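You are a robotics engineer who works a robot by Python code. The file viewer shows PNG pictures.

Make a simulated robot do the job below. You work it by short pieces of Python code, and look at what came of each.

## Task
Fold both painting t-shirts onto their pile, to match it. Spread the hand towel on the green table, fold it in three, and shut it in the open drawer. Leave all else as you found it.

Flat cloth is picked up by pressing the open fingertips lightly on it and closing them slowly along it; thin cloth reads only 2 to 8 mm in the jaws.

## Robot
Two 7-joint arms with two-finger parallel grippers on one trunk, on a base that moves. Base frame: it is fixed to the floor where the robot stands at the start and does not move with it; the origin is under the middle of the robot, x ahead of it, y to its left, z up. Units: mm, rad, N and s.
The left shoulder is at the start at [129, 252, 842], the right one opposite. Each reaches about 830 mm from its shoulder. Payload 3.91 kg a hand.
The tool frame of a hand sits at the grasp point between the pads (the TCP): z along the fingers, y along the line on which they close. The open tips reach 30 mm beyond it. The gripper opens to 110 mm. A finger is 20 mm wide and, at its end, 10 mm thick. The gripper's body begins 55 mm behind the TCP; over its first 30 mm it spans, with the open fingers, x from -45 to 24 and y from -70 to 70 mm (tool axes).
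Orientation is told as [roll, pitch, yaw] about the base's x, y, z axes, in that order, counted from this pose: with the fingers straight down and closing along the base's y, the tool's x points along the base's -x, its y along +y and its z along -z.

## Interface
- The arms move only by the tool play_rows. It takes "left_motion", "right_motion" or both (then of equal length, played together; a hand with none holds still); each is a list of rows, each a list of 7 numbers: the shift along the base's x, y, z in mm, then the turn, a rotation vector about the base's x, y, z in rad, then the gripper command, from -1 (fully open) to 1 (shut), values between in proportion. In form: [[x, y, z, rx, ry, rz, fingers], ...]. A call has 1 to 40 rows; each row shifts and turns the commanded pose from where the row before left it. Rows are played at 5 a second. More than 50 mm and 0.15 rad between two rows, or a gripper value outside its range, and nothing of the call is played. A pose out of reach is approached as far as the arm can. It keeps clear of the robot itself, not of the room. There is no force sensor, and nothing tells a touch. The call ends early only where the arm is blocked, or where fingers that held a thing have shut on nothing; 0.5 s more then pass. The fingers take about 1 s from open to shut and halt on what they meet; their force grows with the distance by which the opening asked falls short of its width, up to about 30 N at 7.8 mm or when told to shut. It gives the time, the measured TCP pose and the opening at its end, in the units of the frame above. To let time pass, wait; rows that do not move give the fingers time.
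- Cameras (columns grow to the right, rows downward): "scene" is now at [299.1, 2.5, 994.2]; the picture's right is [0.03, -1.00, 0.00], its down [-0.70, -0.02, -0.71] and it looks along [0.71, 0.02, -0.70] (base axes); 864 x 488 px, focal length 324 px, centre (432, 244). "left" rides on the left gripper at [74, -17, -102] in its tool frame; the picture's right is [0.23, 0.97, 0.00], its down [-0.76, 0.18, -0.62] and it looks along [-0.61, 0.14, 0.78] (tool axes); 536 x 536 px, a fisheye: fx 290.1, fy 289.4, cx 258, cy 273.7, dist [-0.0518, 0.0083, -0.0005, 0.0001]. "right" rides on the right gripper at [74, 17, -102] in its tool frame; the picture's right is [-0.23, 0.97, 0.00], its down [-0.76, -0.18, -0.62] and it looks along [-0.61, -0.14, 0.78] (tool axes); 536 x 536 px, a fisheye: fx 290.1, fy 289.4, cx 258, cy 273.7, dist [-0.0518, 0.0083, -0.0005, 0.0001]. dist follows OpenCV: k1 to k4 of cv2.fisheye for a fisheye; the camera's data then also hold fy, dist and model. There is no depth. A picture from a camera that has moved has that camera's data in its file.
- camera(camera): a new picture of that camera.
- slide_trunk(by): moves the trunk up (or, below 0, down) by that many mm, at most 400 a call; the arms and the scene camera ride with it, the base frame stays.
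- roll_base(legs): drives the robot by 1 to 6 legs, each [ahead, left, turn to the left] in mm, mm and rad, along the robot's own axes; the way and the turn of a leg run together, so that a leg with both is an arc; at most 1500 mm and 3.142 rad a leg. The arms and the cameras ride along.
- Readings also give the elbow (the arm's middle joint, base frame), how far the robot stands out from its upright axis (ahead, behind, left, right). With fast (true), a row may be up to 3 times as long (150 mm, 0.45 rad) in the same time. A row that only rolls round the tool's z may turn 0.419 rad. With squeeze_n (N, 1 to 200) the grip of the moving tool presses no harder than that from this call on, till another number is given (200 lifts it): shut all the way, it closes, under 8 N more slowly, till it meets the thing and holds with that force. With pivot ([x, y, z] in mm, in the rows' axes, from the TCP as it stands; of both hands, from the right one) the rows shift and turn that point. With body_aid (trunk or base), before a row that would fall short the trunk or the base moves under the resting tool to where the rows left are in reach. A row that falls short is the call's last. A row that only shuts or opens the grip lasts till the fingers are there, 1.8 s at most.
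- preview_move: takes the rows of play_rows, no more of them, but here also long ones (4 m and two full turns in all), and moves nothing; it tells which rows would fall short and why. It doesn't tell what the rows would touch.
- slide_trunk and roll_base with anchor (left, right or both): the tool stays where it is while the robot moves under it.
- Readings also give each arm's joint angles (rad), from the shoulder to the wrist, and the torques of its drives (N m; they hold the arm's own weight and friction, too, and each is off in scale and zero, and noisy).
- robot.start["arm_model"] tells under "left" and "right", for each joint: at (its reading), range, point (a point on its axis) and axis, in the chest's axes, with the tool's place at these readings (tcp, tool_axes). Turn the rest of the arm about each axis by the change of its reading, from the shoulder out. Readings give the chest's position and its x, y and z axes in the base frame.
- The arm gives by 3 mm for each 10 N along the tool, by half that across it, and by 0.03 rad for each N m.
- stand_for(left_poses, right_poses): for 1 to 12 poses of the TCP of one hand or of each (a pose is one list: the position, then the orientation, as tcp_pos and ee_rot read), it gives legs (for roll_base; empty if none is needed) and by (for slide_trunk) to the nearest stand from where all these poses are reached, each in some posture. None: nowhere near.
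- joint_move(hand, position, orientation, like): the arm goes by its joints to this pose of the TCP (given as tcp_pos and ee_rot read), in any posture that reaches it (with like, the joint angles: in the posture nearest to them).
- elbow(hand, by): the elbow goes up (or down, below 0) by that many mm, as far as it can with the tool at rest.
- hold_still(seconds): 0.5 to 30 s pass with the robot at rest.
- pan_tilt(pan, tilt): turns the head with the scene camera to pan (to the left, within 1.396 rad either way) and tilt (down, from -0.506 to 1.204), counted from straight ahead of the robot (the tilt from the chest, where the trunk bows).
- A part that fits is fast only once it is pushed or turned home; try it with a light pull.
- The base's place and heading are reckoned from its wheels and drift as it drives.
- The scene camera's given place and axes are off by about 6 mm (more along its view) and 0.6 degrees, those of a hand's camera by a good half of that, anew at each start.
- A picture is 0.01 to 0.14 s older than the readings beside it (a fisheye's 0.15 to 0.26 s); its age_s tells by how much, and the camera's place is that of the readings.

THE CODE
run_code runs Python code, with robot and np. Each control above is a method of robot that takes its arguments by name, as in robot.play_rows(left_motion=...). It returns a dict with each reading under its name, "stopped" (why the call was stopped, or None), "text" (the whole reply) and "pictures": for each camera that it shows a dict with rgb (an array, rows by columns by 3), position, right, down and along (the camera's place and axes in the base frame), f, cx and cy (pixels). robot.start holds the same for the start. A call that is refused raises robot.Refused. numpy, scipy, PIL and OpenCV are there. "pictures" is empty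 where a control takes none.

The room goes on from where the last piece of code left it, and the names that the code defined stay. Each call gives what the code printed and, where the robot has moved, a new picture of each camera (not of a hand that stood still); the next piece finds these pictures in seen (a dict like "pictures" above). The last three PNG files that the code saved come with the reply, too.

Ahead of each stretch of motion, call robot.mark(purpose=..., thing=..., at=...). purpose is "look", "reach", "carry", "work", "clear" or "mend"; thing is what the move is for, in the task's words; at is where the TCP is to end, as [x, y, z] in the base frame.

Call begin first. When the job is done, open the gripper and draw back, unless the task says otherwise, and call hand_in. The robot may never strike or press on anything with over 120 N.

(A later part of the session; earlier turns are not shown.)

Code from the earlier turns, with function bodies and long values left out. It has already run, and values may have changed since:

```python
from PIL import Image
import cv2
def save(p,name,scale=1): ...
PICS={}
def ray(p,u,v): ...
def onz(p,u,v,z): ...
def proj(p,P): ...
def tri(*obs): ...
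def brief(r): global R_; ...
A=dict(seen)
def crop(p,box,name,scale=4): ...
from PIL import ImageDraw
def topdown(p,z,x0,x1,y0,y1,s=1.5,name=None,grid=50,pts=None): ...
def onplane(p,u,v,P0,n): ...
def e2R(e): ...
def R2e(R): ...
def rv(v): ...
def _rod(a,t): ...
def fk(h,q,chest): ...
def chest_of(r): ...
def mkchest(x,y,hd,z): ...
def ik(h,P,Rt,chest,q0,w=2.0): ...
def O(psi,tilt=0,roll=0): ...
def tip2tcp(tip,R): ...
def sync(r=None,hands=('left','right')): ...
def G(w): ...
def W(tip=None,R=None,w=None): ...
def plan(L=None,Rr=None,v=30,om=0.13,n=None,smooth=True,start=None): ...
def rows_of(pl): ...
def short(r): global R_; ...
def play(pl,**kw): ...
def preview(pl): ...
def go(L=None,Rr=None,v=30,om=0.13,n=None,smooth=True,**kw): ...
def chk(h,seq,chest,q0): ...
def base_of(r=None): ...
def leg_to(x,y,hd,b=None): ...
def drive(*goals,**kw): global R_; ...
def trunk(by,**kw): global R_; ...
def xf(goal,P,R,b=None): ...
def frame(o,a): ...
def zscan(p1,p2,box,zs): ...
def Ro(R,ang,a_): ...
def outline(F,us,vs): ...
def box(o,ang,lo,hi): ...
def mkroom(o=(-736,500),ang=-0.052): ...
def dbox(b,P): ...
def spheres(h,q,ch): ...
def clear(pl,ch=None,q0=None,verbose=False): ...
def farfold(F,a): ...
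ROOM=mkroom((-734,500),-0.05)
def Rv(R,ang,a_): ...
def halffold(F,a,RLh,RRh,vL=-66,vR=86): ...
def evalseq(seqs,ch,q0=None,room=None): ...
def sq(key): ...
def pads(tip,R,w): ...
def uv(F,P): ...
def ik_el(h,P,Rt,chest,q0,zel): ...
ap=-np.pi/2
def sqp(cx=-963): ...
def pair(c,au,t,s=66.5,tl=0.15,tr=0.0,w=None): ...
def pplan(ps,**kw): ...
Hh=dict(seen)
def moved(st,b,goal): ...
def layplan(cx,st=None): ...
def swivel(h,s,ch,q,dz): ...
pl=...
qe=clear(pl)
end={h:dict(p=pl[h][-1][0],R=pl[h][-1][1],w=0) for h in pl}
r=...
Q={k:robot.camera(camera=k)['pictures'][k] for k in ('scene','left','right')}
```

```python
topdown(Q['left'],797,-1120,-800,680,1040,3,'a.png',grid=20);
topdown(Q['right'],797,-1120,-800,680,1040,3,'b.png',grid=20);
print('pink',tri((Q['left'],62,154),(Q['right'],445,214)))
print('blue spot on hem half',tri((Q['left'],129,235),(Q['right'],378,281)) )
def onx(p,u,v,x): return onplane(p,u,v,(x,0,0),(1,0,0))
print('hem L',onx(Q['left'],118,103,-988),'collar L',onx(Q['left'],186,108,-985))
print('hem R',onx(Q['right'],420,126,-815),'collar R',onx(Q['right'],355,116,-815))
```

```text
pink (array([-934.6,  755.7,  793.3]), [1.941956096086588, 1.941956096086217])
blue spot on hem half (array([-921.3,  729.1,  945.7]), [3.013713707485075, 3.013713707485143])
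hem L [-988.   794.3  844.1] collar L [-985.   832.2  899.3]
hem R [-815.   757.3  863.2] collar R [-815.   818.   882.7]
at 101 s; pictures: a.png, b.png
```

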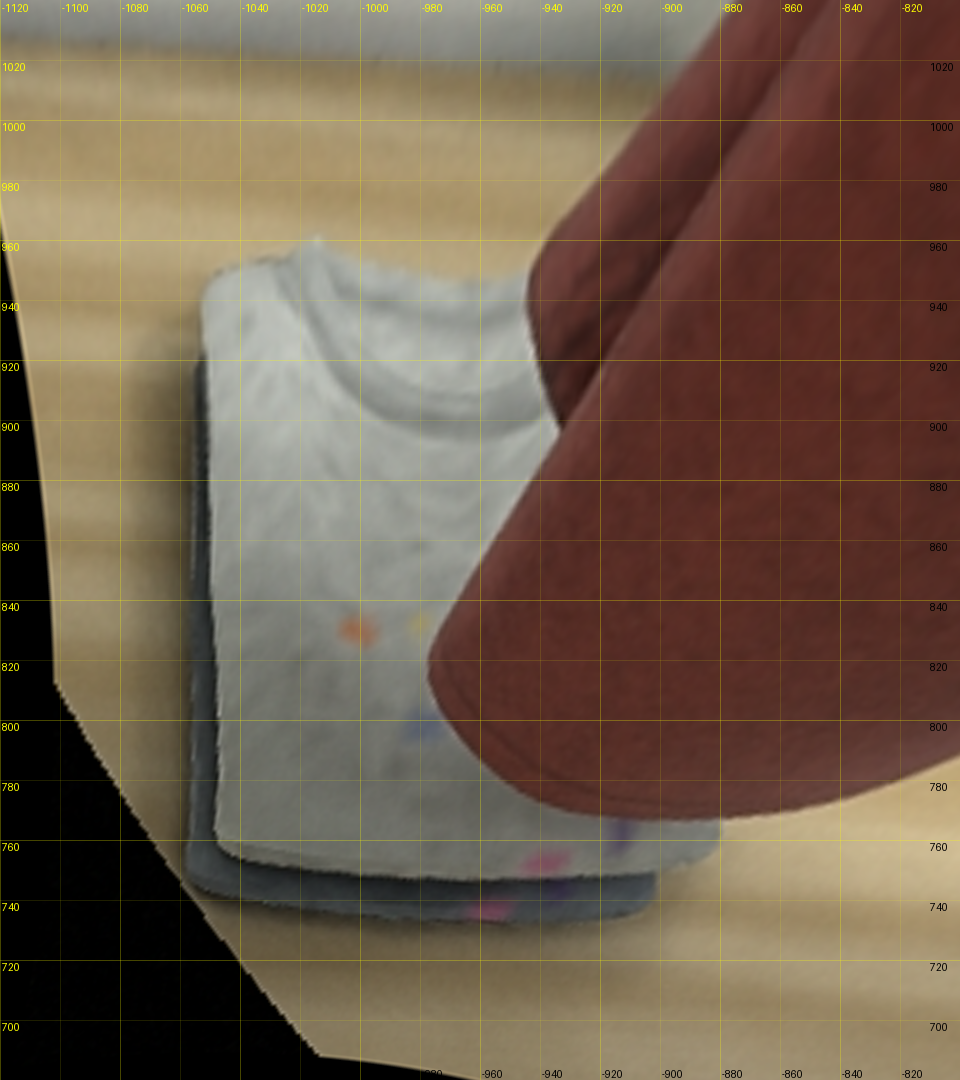

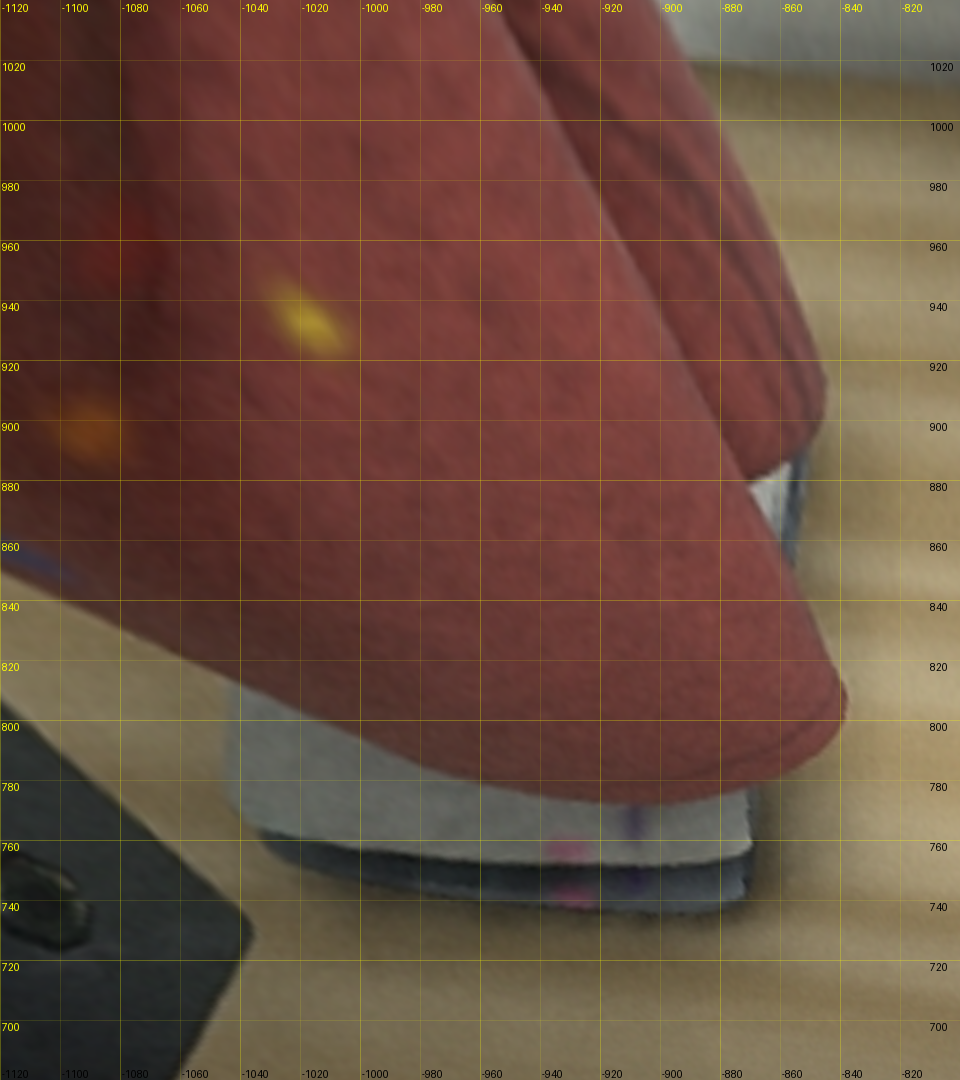

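```python
cx=-960
def lp(lst,cx): return [pair([cx,y,z],ap,t,tr=0.08) for y,z,t in lst]
pl=pplan([pair([-935,840,1030],ap,1.1,tr=0.08)]+lp([(918,1015,1.1),(920,990,1.05),(897,967,0.97),(872,944,0.88)],cx),v=[30,22,10,12,12])
clear(pl); r=preview(pl)
if 'every row is in reach' in r['text']: play(pl)
```

```text
left ik err 0.0 end q [1.16, 0.16, -0.45, 1.22, 0.6, -1.04, -1.61] elbow [-1059.   407.  1001.] {'lwall': (45, 'cam', 7), 'handle': (61, 'fore', 16)}
right ik err 0.0 end q [1.27, -0.08, -0.9, 1.17, -0.11, -1.42, -0.43] elbow [-597.  583. 1025.] {'shelf': (59, 'cam', 5)}
arm-arm (71, 'body', 'body', 0)
preview(17 rows): every row is in reach
t=107.4
  left tip [-1026.5   872.3   944.6] open 7.3 err [0.1 0.3 0.6] rot 0.004 elbow [-1062.   406.  1003.] q [1.16, 0.17, -0.47, 1.22, 0.6, -1.04, -1.59]
  right tip [-893.4  871.9  944.1] open 6.9 err [ 0.2 -0.2  0. ] rot 0.003 elbow [-598.  581. 1022.] q [1.25, -0.09, -0.88, 1.17, -0.13, -1.41, -0.45] 
  base [-684.4, 212.5, 1.905] chest [-689.7, 237.9, 1211.0] left joints allow a turn about the tool's z of: [3.491, -2.443] right joints allow a turn about the tool's z of: [1.571, -3.316]
at 107 s; pictures: scene, right, left
```

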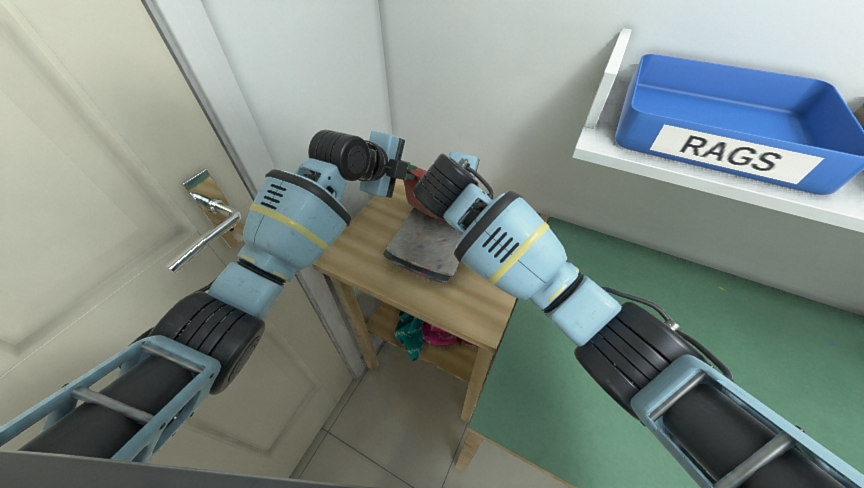

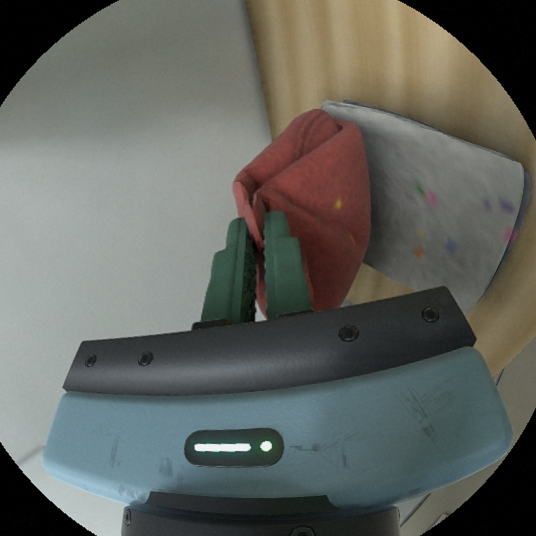

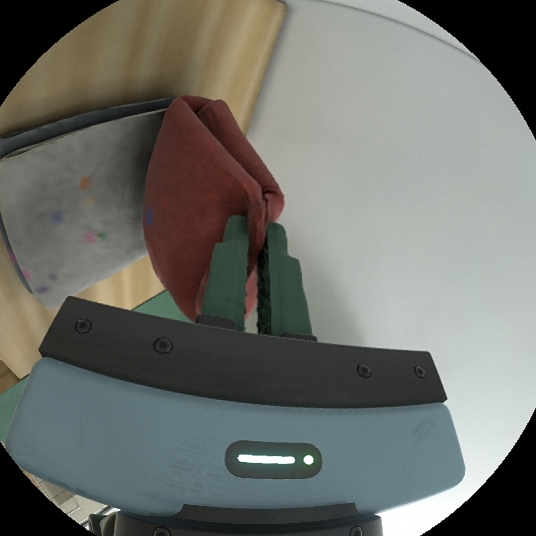

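```python
pl=pplan(lp([(835,906,0.75),(805,864,0.6),(792,828,0.45)],cx),v=12)
clear(pl); r=preview(pl)
if 'every row is in reach' in r['text']:
    play(pl)
    Q2={k:robot.camera(camera=k)['pictures'][k] for k in ('scene','left','right')}
    topdown(Q2['left'],805,-1120,-800,680,1040,3,'a.png',grid=20);
    topdown(Q2['right'],805,-1120,-800,680,1040,3,'b.png',grid=20);
```

```text
left ik err 0.0 end q [1.1, 0.2, -0.54, 1.16, 0.64, -1.32, -1.55] elbow [-1064.   391.   987.] {'lwall': (47, 'cam', 0), 'handle': (58, 'fore', 7)}
right ik err 0.0 end q [1.13, -0.15, -0.79, 1.09, 0.1, -1.49, -0.49] elbow [-606.  550.  992.] {}
arm-arm (71, 'body', 'body', 0)
preview(14 rows): every row is in reach
t=111.1
  left tip [-1026.8   791.6   828.6] open 7.3 err [-0.1 -0.5  0.6] rot 0.006 elbow [-1062.   390.   987.] q [1.1, 0.19, -0.53, 1.16, 0.62, -1.32, -1.55]
  right tip [-893.2  791.1  827.5] open 6.9 err [ 0.3 -0.8 -0.4] rot 0.004 elbow [-605.  551.  994.] q [1.13, -0.14, -0.81, 1.09, 0.11, -1.48, -0.48] 
  base [-684.4, 212.5, 1.905] chest [-689.5, 237.4, 1211.7] left joints allow a turn about the tool's z of: [1.571, -3.316] right joints allow a turn about the tool's z of: [1.222, -2.967]
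at 111 s; pictures: scene, right, left, a.png, b.png
```

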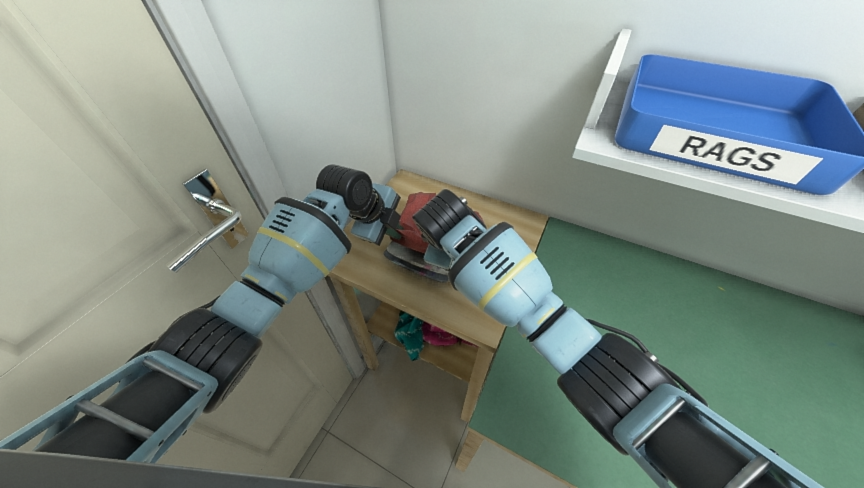

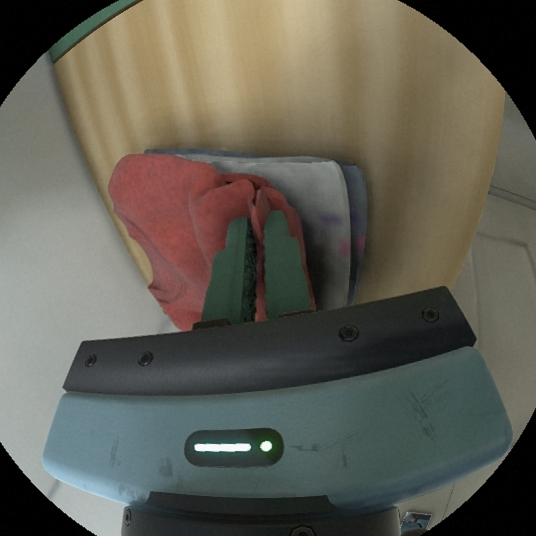

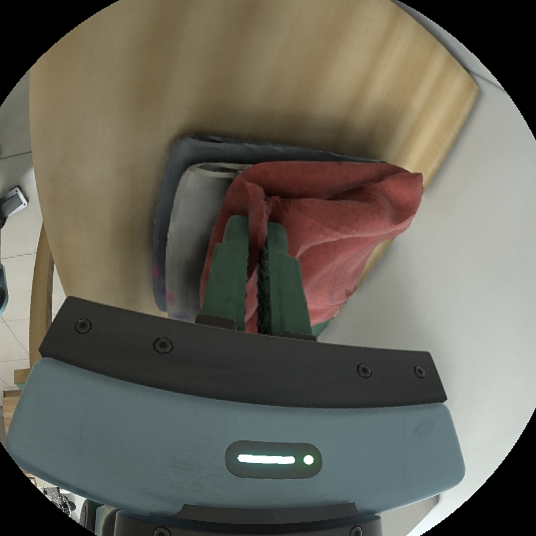

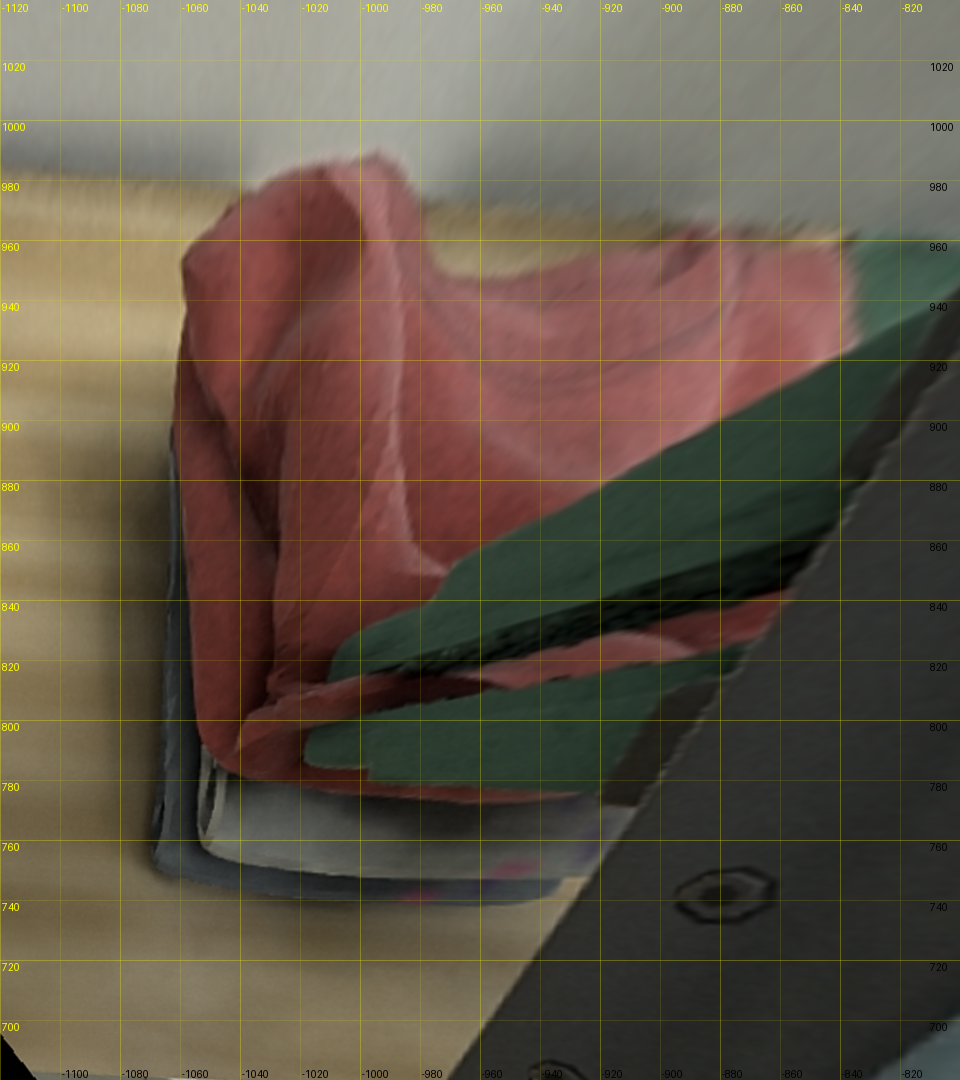

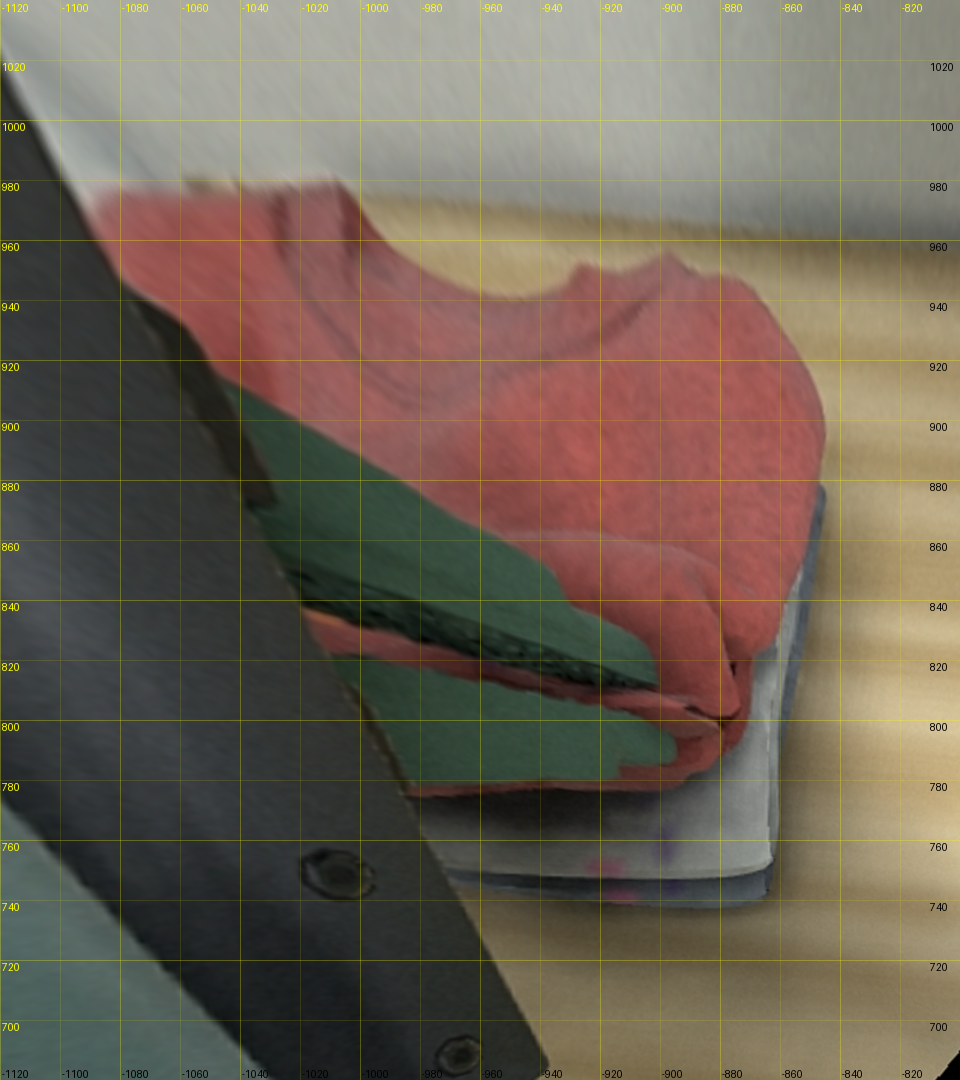

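```python
cx=-959
play(pplan(lp([(778,824,0.45)],cx),v=6))
robot.mark(purpose="clear",thing="folded red t-shirt",at=[-1026,690,890])
ps=[pair([cx,778,824],ap,0.45,tr=0.08,w=24),pair([cx,752,822],ap,0.42,tr=0.08),pair([cx,725,822],ap,0.4,tr=0.08),pair([cx+10,690,865],ap,0.4,tr=0.08,w=44)]
pl=pplan(ps,v=12,n=[2,None,None,3])
clear(pl); r=preview(pl)
if 'every row is in reach' in r['text']:
    play(pl)
    Q3={k:robot.camera(camera=k)['pictures'][k] for k in ('scene','left','right')}
    topdown(Q3['left'],815,-1120,-800,680,1040,3,'a.png',grid=20);
    topdown(Q3['right'],815,-1120,-800,680,1040,3,'b.png',grid=20);
```

```text
t=112.0
  left tip [-1026.2   777.4   824.3] open 7.3 err [-0.6 -0.5  0.3] rot 0.003 elbow [-1066.   378.   977.] q [1.05, 0.22, -0.52, 1.23, 0.62, -1.34, -1.53]
  right tip [-892.8  777.7  824.2] open 6.9 err [-0.3 -0.3  0.2] rot 0.001 elbow [-600.  546.  985.] q [1.1, -0.13, -0.82, 1.14, 0.1, -1.51, -0.46] 
  base [-684.4, 212.5, 1.905] chest [-689.6, 237.5, 1211.7] left joints allow a turn about the tool's z of: [1.745, -3.142] right joints allow a turn about the tool's z of: [1.047, -2.967]
left ik err 0.0 end q [0.9, 0.35, -0.48, 1.69, 0.66, -1.6, -1.37] elbow [-1094.   322.   953.] {'lwall': (51, 'cam', 1), 'handle': (44, 'cam', 10)}
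right ik err 0.0 end q [0.99, -0.12, -0.85, 1.52, 0.08, -1.82, -0.39] elbow [-588.  522.  958.] {}
arm-arm (71, 'body', 'body', 0)
preview(11 rows): every row is in reach
t=125.0
  left tip [-1014.7   690.1   865.6] open 43.6 err [1.  0.2 0.6] rot 0.006 elbow [-1093.   322.   952.] q [0.9, 0.35, -0.48, 1.7, 0.65, -1.61, -1.36]
  right tip [-882.3  689.1  865.1] open 43.9 err [ 0.1 -1.   0.1] rot 0.003 elbow [-588.  521.  958.] q [0.98, -0.12, -0.85, 1.52, 0.07, -1.82, -0.39] 
  base [-684.4, 212.5, 1.905] chest [-689.6, 237.7, 1211.5] left joints allow a turn about the tool's z of: [1.92, -2.618] right joints allow a turn about the tool's z of: [0.698, -3.316]
at 125 s; pictures: scene, right, left, a.png, b.png
```

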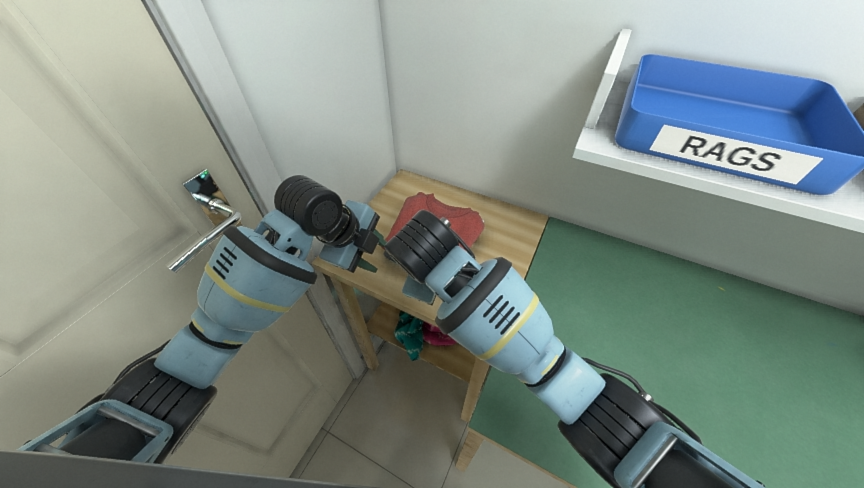

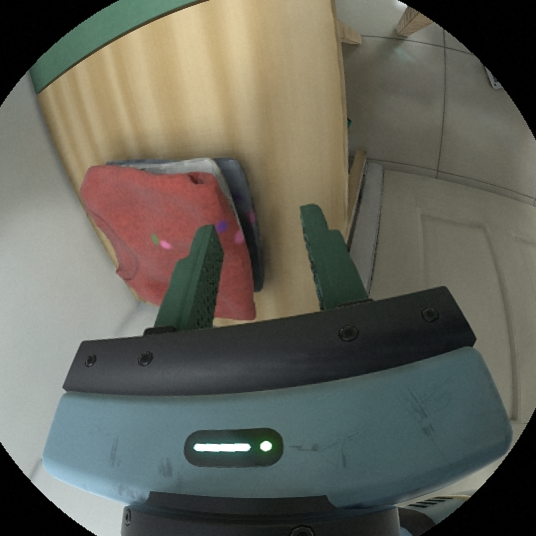

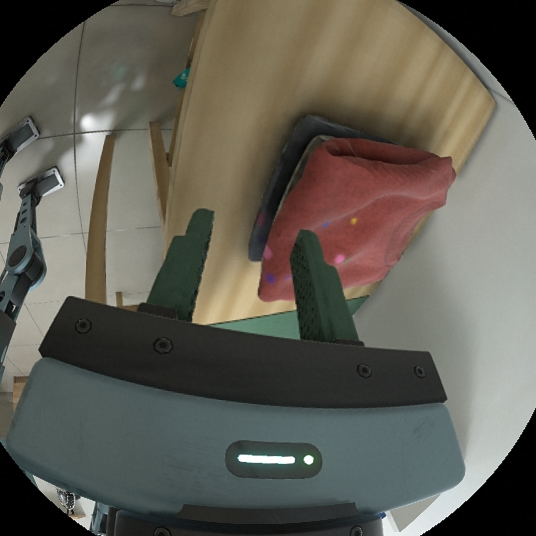

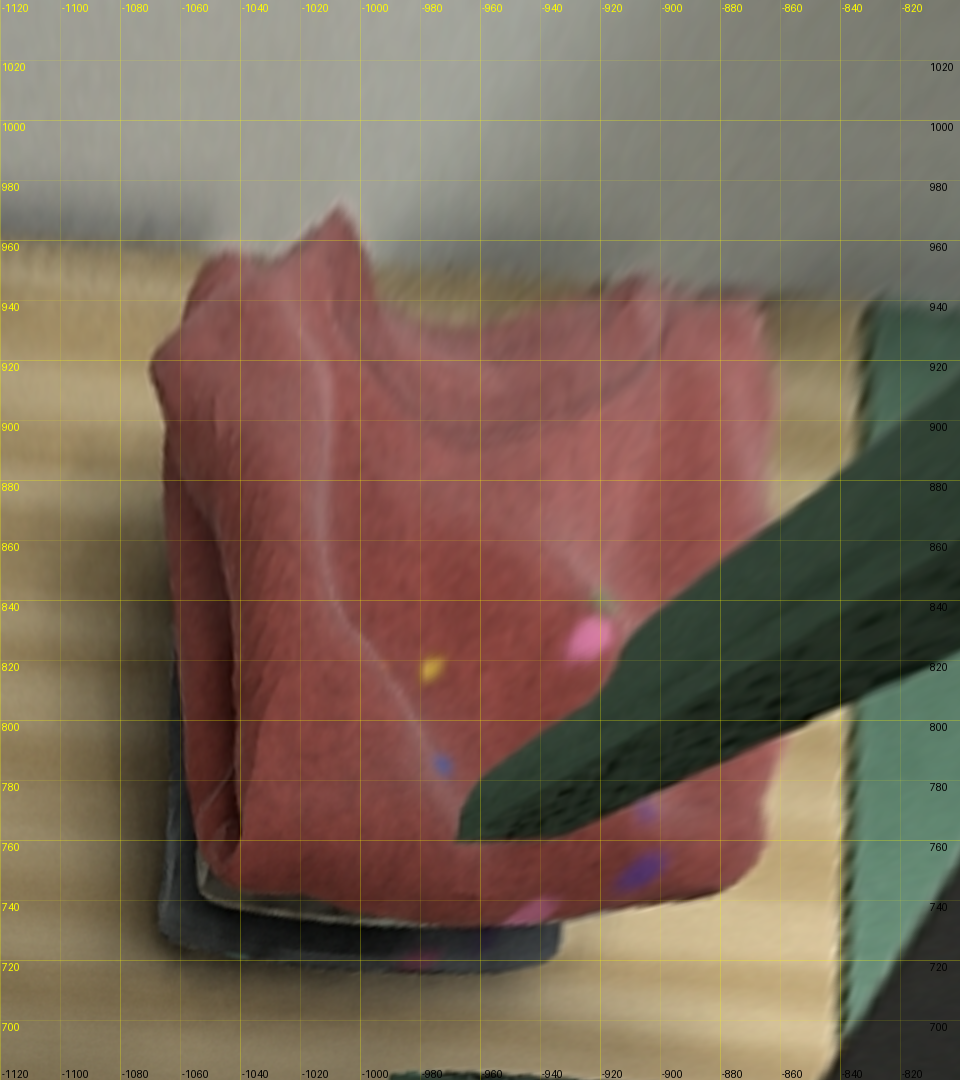

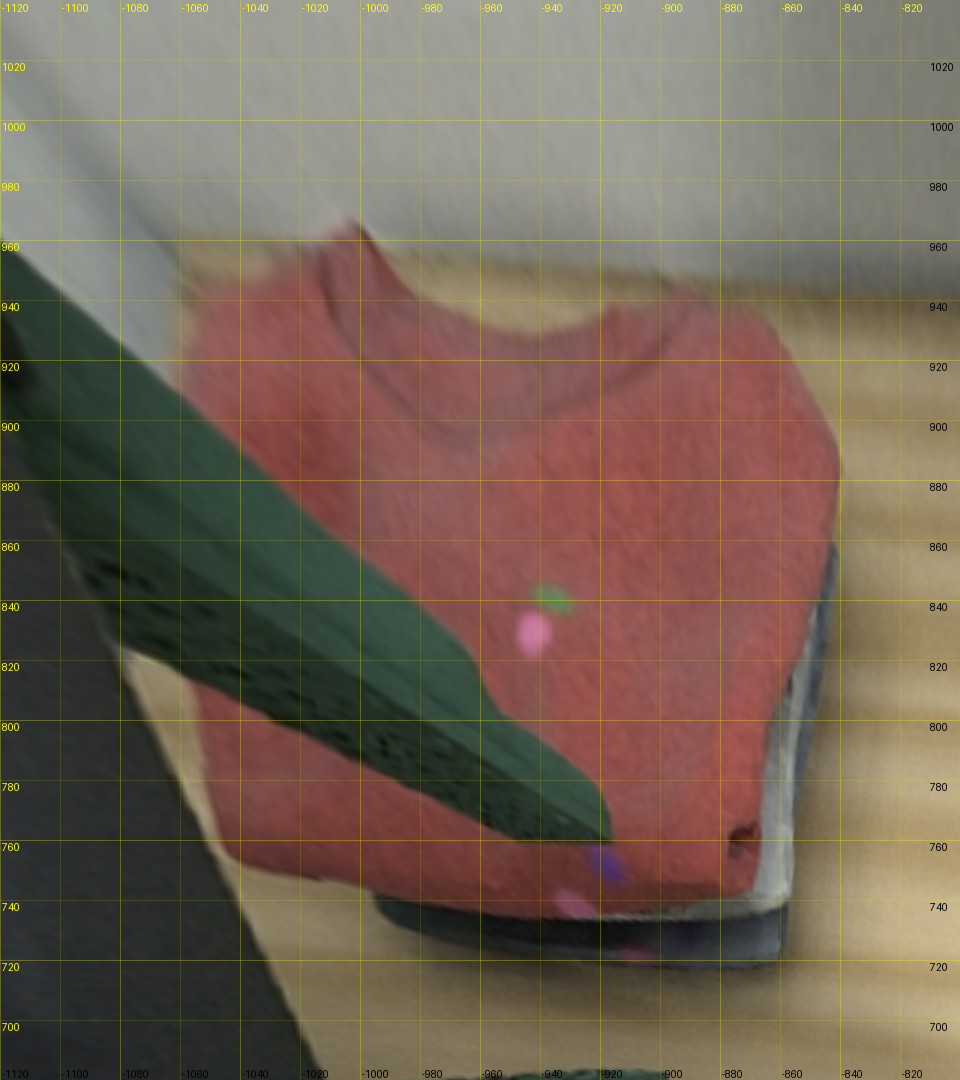

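```python
PICS['Q3']=Q3
robot.mark(purpose="reach",thing="blue painting t-shirt",at=[-50,560,860])
drive((-560,160,1.55),(-200,170,1.52))
r=robot.pan_tilt(pan=-0.25,tilt=1.0); short(r)
```

```text
t=130.1
  left tip [-322.7  731.1  865.4] open 43.6 err [0. 0. 0.] rot 0.000 elbow [-533.  419.  952.] q [0.9, 0.35, -0.48, 1.7, 0.65, -1.61, -1.36]
  right tip [-200.2  680.7  865. ] open 43.9 err [0. 0. 0.] rot 0.000 elbow [  9. 414. 958.] q [0.98, -0.12, -0.85, 1.52, 0.07, -1.82, -0.39] 
  base [-193.2, 168.8, 1.525] chest [-191.7, 189.8, 1211.6]
t=131.3
  left tip [-321.8  731.   865.6] open 43.6 err [ 0.9 -0.1  0.2] rot 0.000 elbow [-532.  419.  952.] q [0.9, 0.35, -0.48, 1.7, 0.65, -1.61, -1.36]
  right tip [-199.4  680.5  865.1] open 43.9 err [ 0.8 -0.2  0.1] rot 0.002 elbow [ 10. 414. 958.] q [0.98, -0.12, -0.85, 1.52, 0.07, -1.82, -0.39] 
  base [-192.9, 168.8, 1.525] chest [-190.8, 189.5, 1211.8]
at 131 s; pictures: scene, right, left
```

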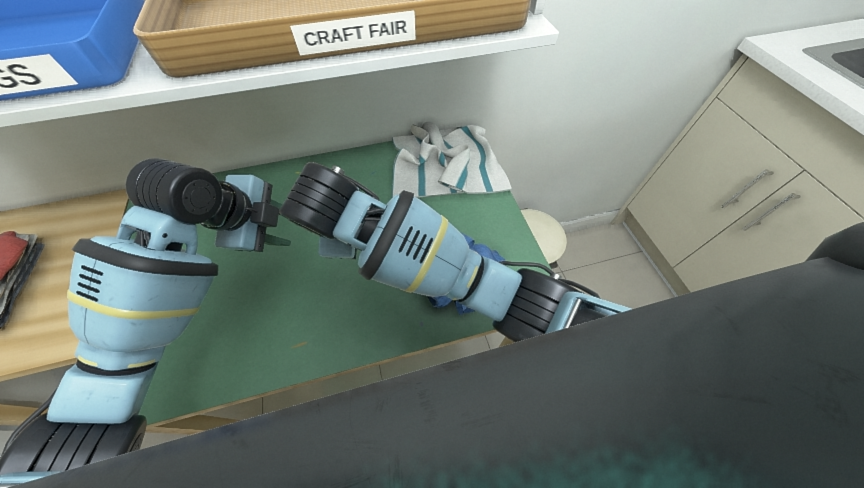

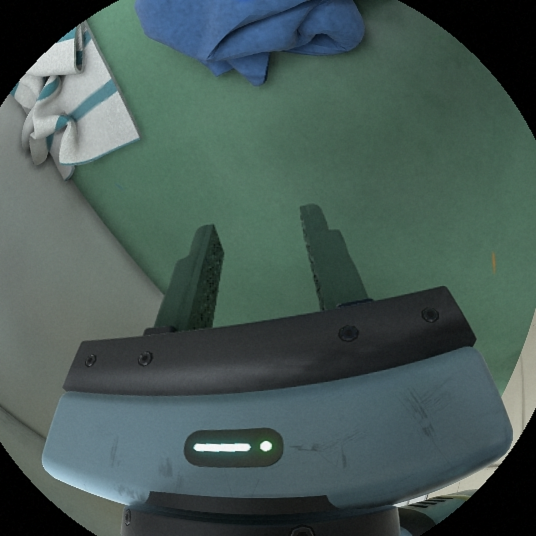

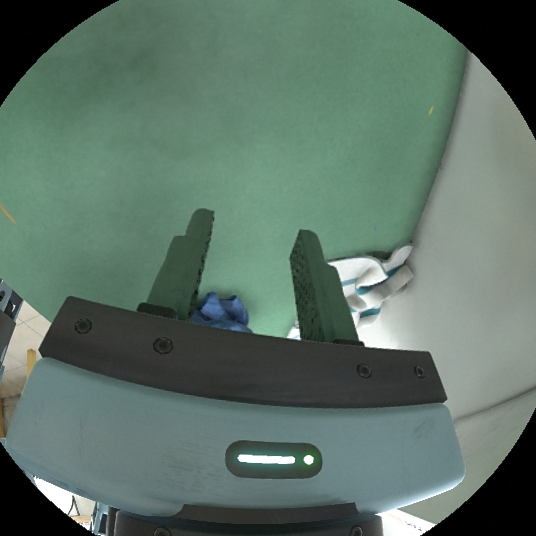

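```python
robot.mark(purpose="reach",thing="blue painting t-shirt",at=[70,590,920])
pl=plan([W([-250,650,895],O(0,0.3,0.0)),W([-160,590,890],O(0,0.45,0.0))],[W([-60,630,905],O(np.pi,0.2)),W([70,590,895],O(np.pi,0.4))],v=32)
clear(pl); r=preview(pl)
if 'every row is in reach' in r['text']:
    play(pl)
    r=robot.pan_tilt(pan=-0.3,tilt=0.85); short(r)
```

```text
left ik err 0.0 end q [0.8, 0.03, -0.55, 1.87, 0.68, -1.9, -0.65] elbow [-426.  395.  920.] {'shelf': (69, 'wrist', 0)}
right ik err 0.0 end q [0.76, 0.61, -0.28, 1.91, 1.17, -1.88, -0.98] elbow [254. 329. 966.] {}
arm-arm (88, 'body', 'body', 0)
preview(10 rows): every row is in reach
t=134.3
  left tip [-159.9  590.5  890.3] open 43.6 err [0.1 0.3 0.3] rot 0.006 elbow [-488.  437.  955.] q [0.97, 0.24, -0.8, 1.87, 0.92, -1.69, -0.44]
  right tip [ 71.  589.9 895.5] open 43.9 err [1.  0.  0.5] rot 0.002 elbow [ 301.  330. 1014.] q [0.87, 0.81, -0.53, 1.91, 1.33, -1.66, -0.91] 
  base [-192.9, 168.8, 1.525] chest [-190.9, 189.6, 1211.6] left joints allow a turn about the tool's z of: [2.793, -3.84] right joints allow a turn about the tool's z of: [4.014, -2.094]
t=135.4
  left tip [-159.9  590.6  890.2] open 43.6 err [0.1 0.4 0.2] rot 0.006 elbow [-488.  437.  955.] q [0.97, 0.24, -0.8, 1.87, 0.92, -1.69, -0.44]
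  right tip [ 70.9 590.  895.5] open 43.9 err [0.9 0.  0.5] rot 0.000 elbow [ 301.  330. 1014.] q [0.87, 0.81, -0.53, 1.91, 1.33, -1.67, -0.91] 
  base [-192.9, 168.8, 1.525] chest [-190.8, 189.6, 1211.6]
at 135 s; pictures: scene, right, left
```

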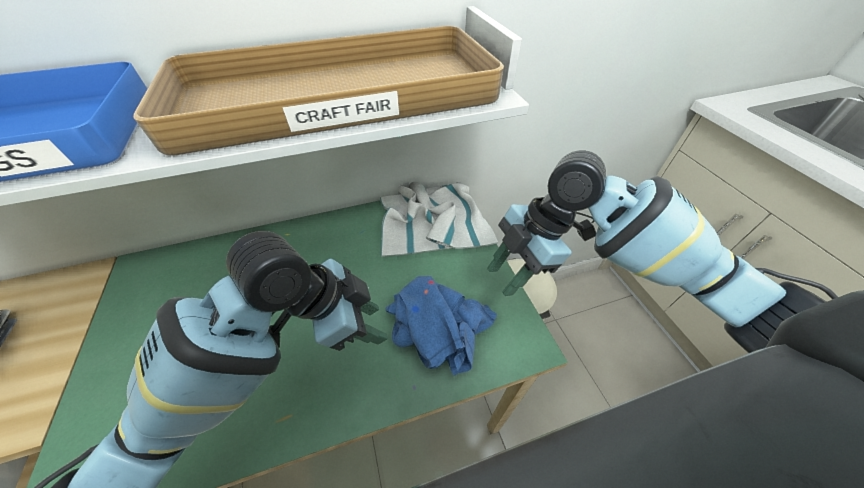

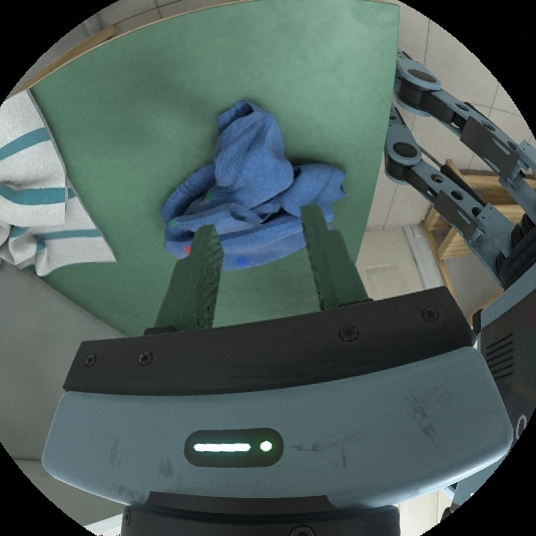

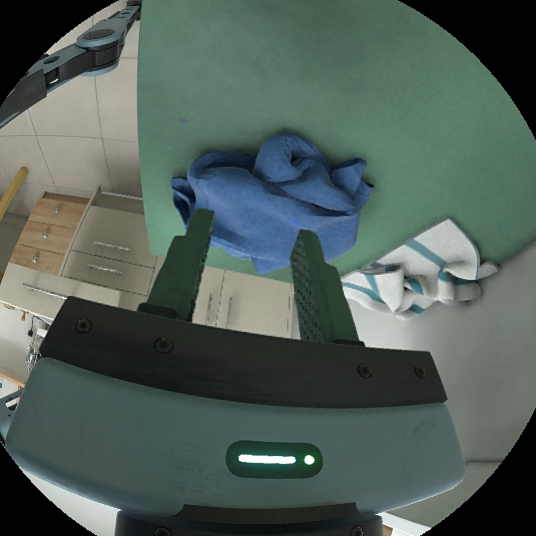

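```python
Bl=dict(seen); PICS['Bl']=Bl
def enh(p,box,name,scale=6,rot=0,gain=1.5):
    im=Image.fromarray(p['rgb']).crop(box); im=im.resize((im.width*scale,im.height*scale),Image.LANCZOS)
    a_=np.asarray(im).astype(np.float32); g=cv2.GaussianBlur(a_,(0,0),scale*2.0)
    a_=np.clip((a_+0.8*(a_-g))*gain,0,255).astype(np.uint8); im=Image.fromarray(a_); d=ImageDraw.Draw(im)
    for u in range((box[0]//10+1)*10,box[2],10):
        x=(u-box[0]+0.5)*scale; d.line([(x,0),(x,6)],fill='yellow'); 
        if u%20==0: d.text((x+2,6),str(u),fill='yellow')
    for v in range((box[1]//10+1)*10,box[3],10):
        y=(v-box[1]+0.5)*scale; d.line([(0,y),(6,y)],fill='yellow')
        if v%20==0: d.text((8,y-4),str(v),fill='yellow')
    im.save(name)
enh(Bl['scene'],(370,265,510,385),'a.png',9)
enh(Bl['right'],(150,90,360,280),'b.png',6)
enh(Bl['left'],(160,120,390,290),'c.png',6)
```

```text
at 135 s; pictures: a.png, b.png, c.png
```

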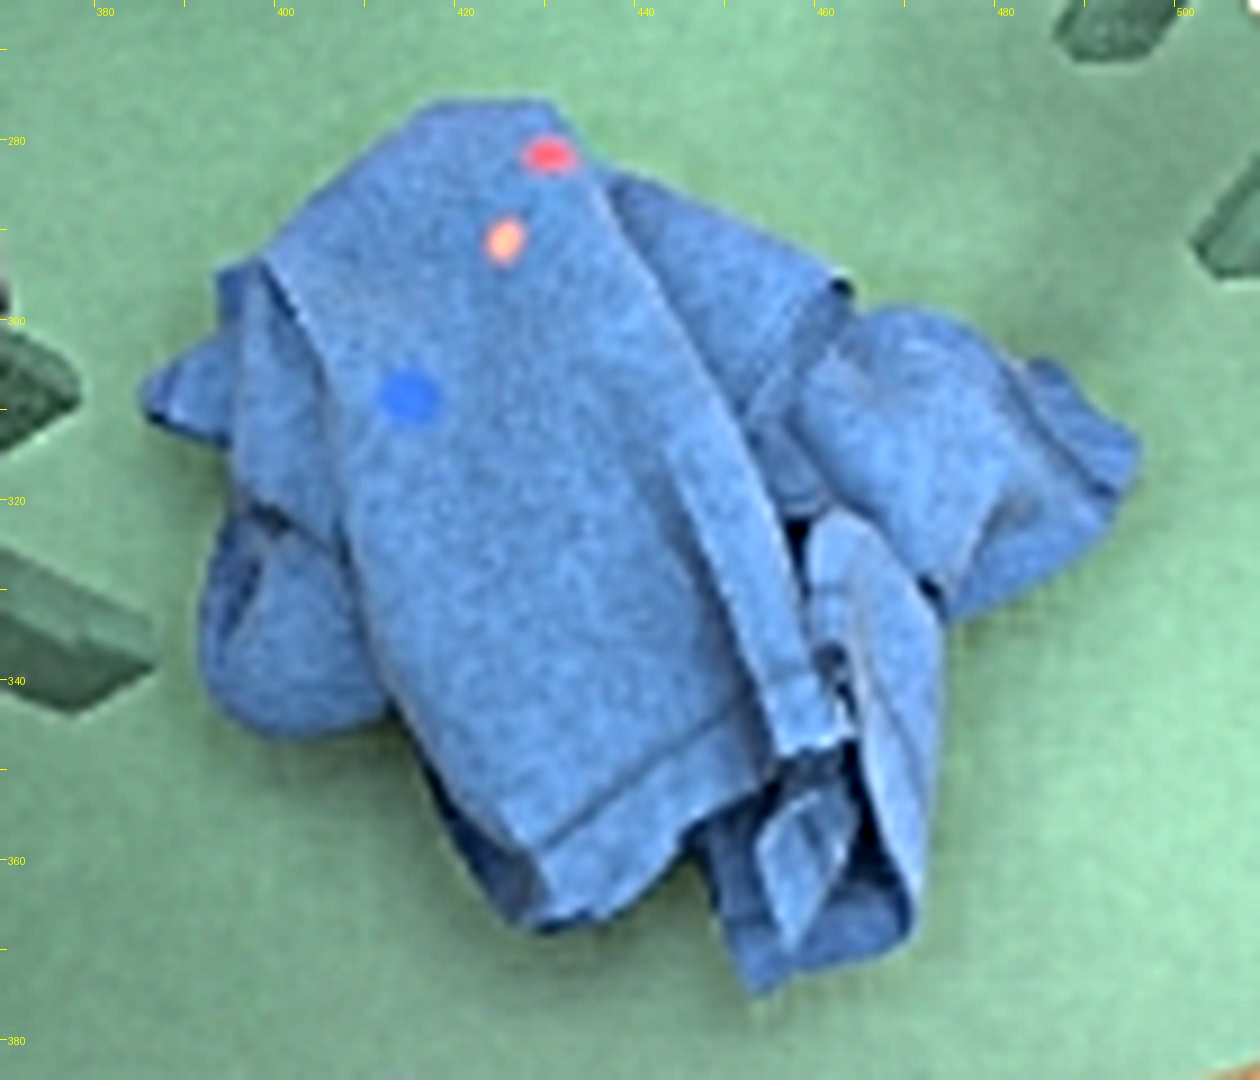

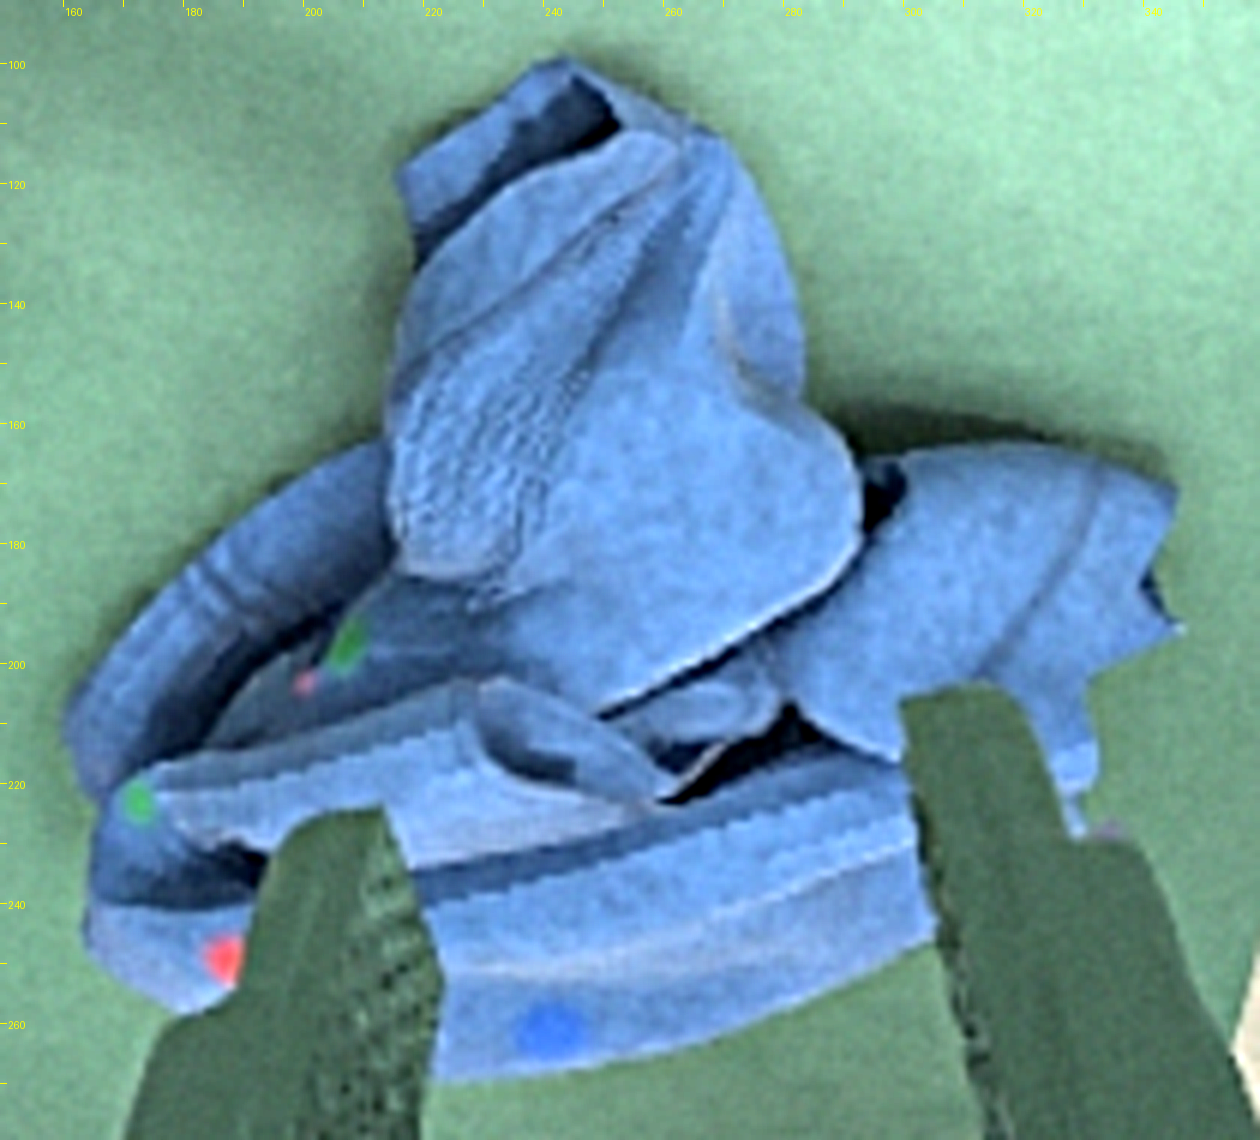

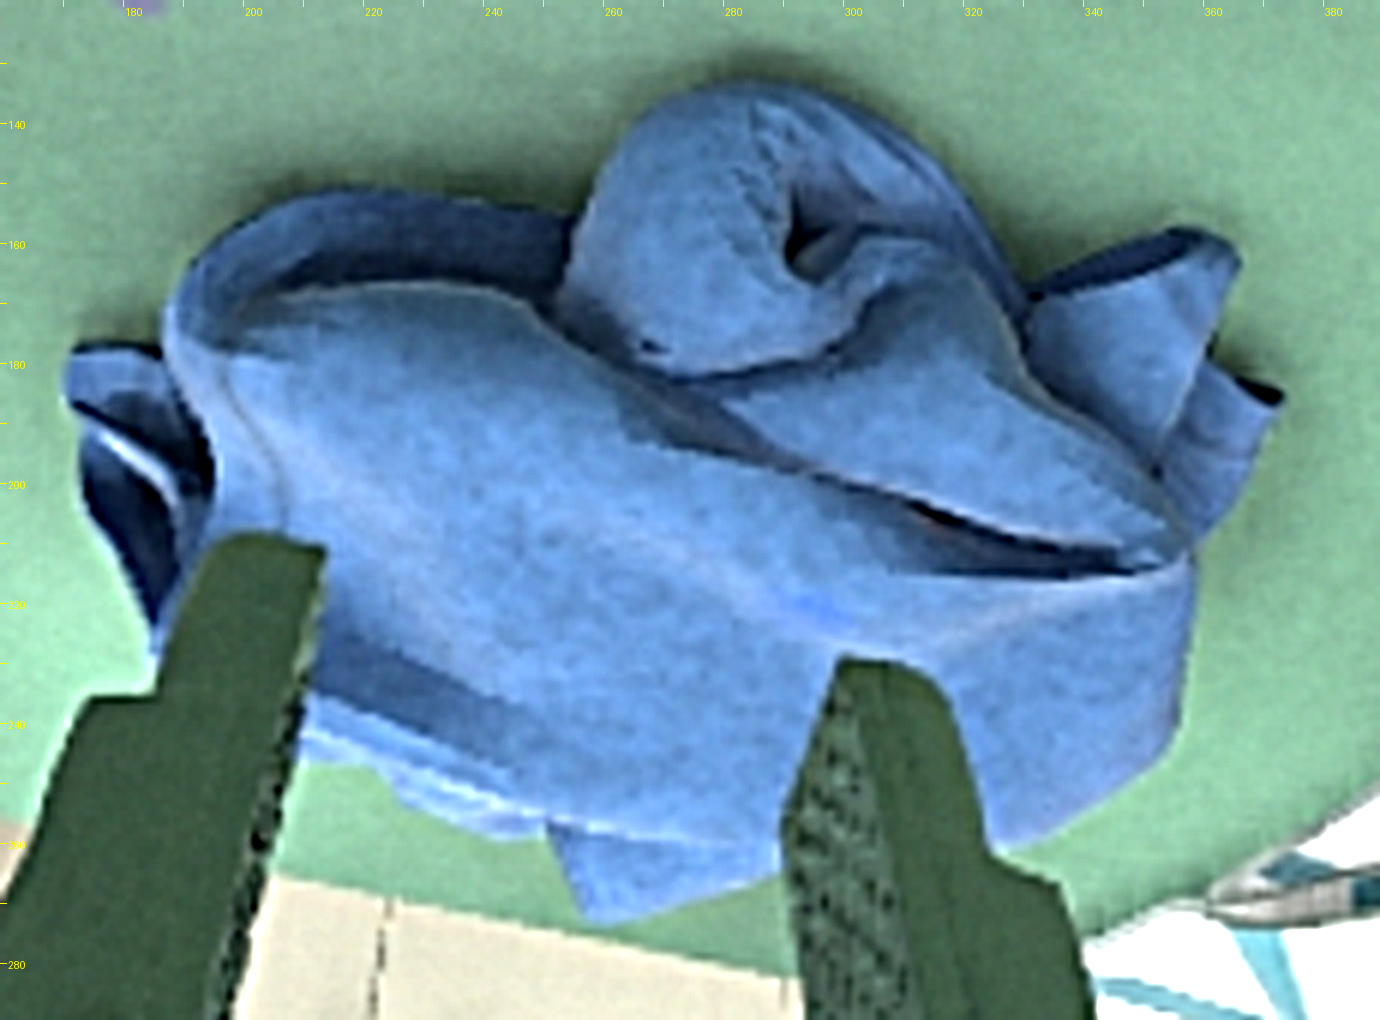

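```python
s_,l_,r_=Bl['scene'],Bl['left'],Bl['right']
print('blue spot',tri((s_,415,308.5),(l_,297,221),(r_,241,261)))
print('red spot',tri((s_,430,281.5),(r_,187,249)))
print('hem left fold',tri((s_,428,358),(l_,196,177)))
print('near corner',tri((s_,453,375),(l_,171,178)))
print('tip',tri((s_,457,370),(l_,174,191)))
print('right piece end',tri((s_,471,368),(r_,345,171)))
print('ridge',tri((s_,460,347),(r_,320,222)))
print('table FR',onz(s_,567,364,765),onz(r_,399,3,765),'FL',onz(s_,115,257,765))
topdown(s_,790,-200,140,440,800,3.5,'a.png',grid=20);
```

```text
blue spot (array([-80.3, 635.6, 816.4]), [0.6326409707150771, 0.9475219095084304, 1.1143291849697108])
red spot (array([-31.7, 680.8, 821.4]), [1.7798548537872678, 1.779854853787133])
hem left fold (array([-87.4, 540.1, 795.4]), [2.1640797662478657, 2.164079766247864])
near corner (array([-50.5, 506.1, 767. ]), [0.959950831990521, 0.9599508319904491])
tip (array([-40.7, 510.7, 775.5]), [0.5676180207980178, 0.5676180207979333])
right piece end (array([-14.5, 505.3, 772.8]), [0.2869707172159278, 0.2869707172158102])
ridge (array([-29.9, 538.4, 818.4]), [5.808066781909136, 5.808066781909102])
table FR [161.7 452.3 765. ] [164.7 448.7 765. ] FL [-714.1 1050.7  765. ]
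at 135 s; pictures: a.png
```

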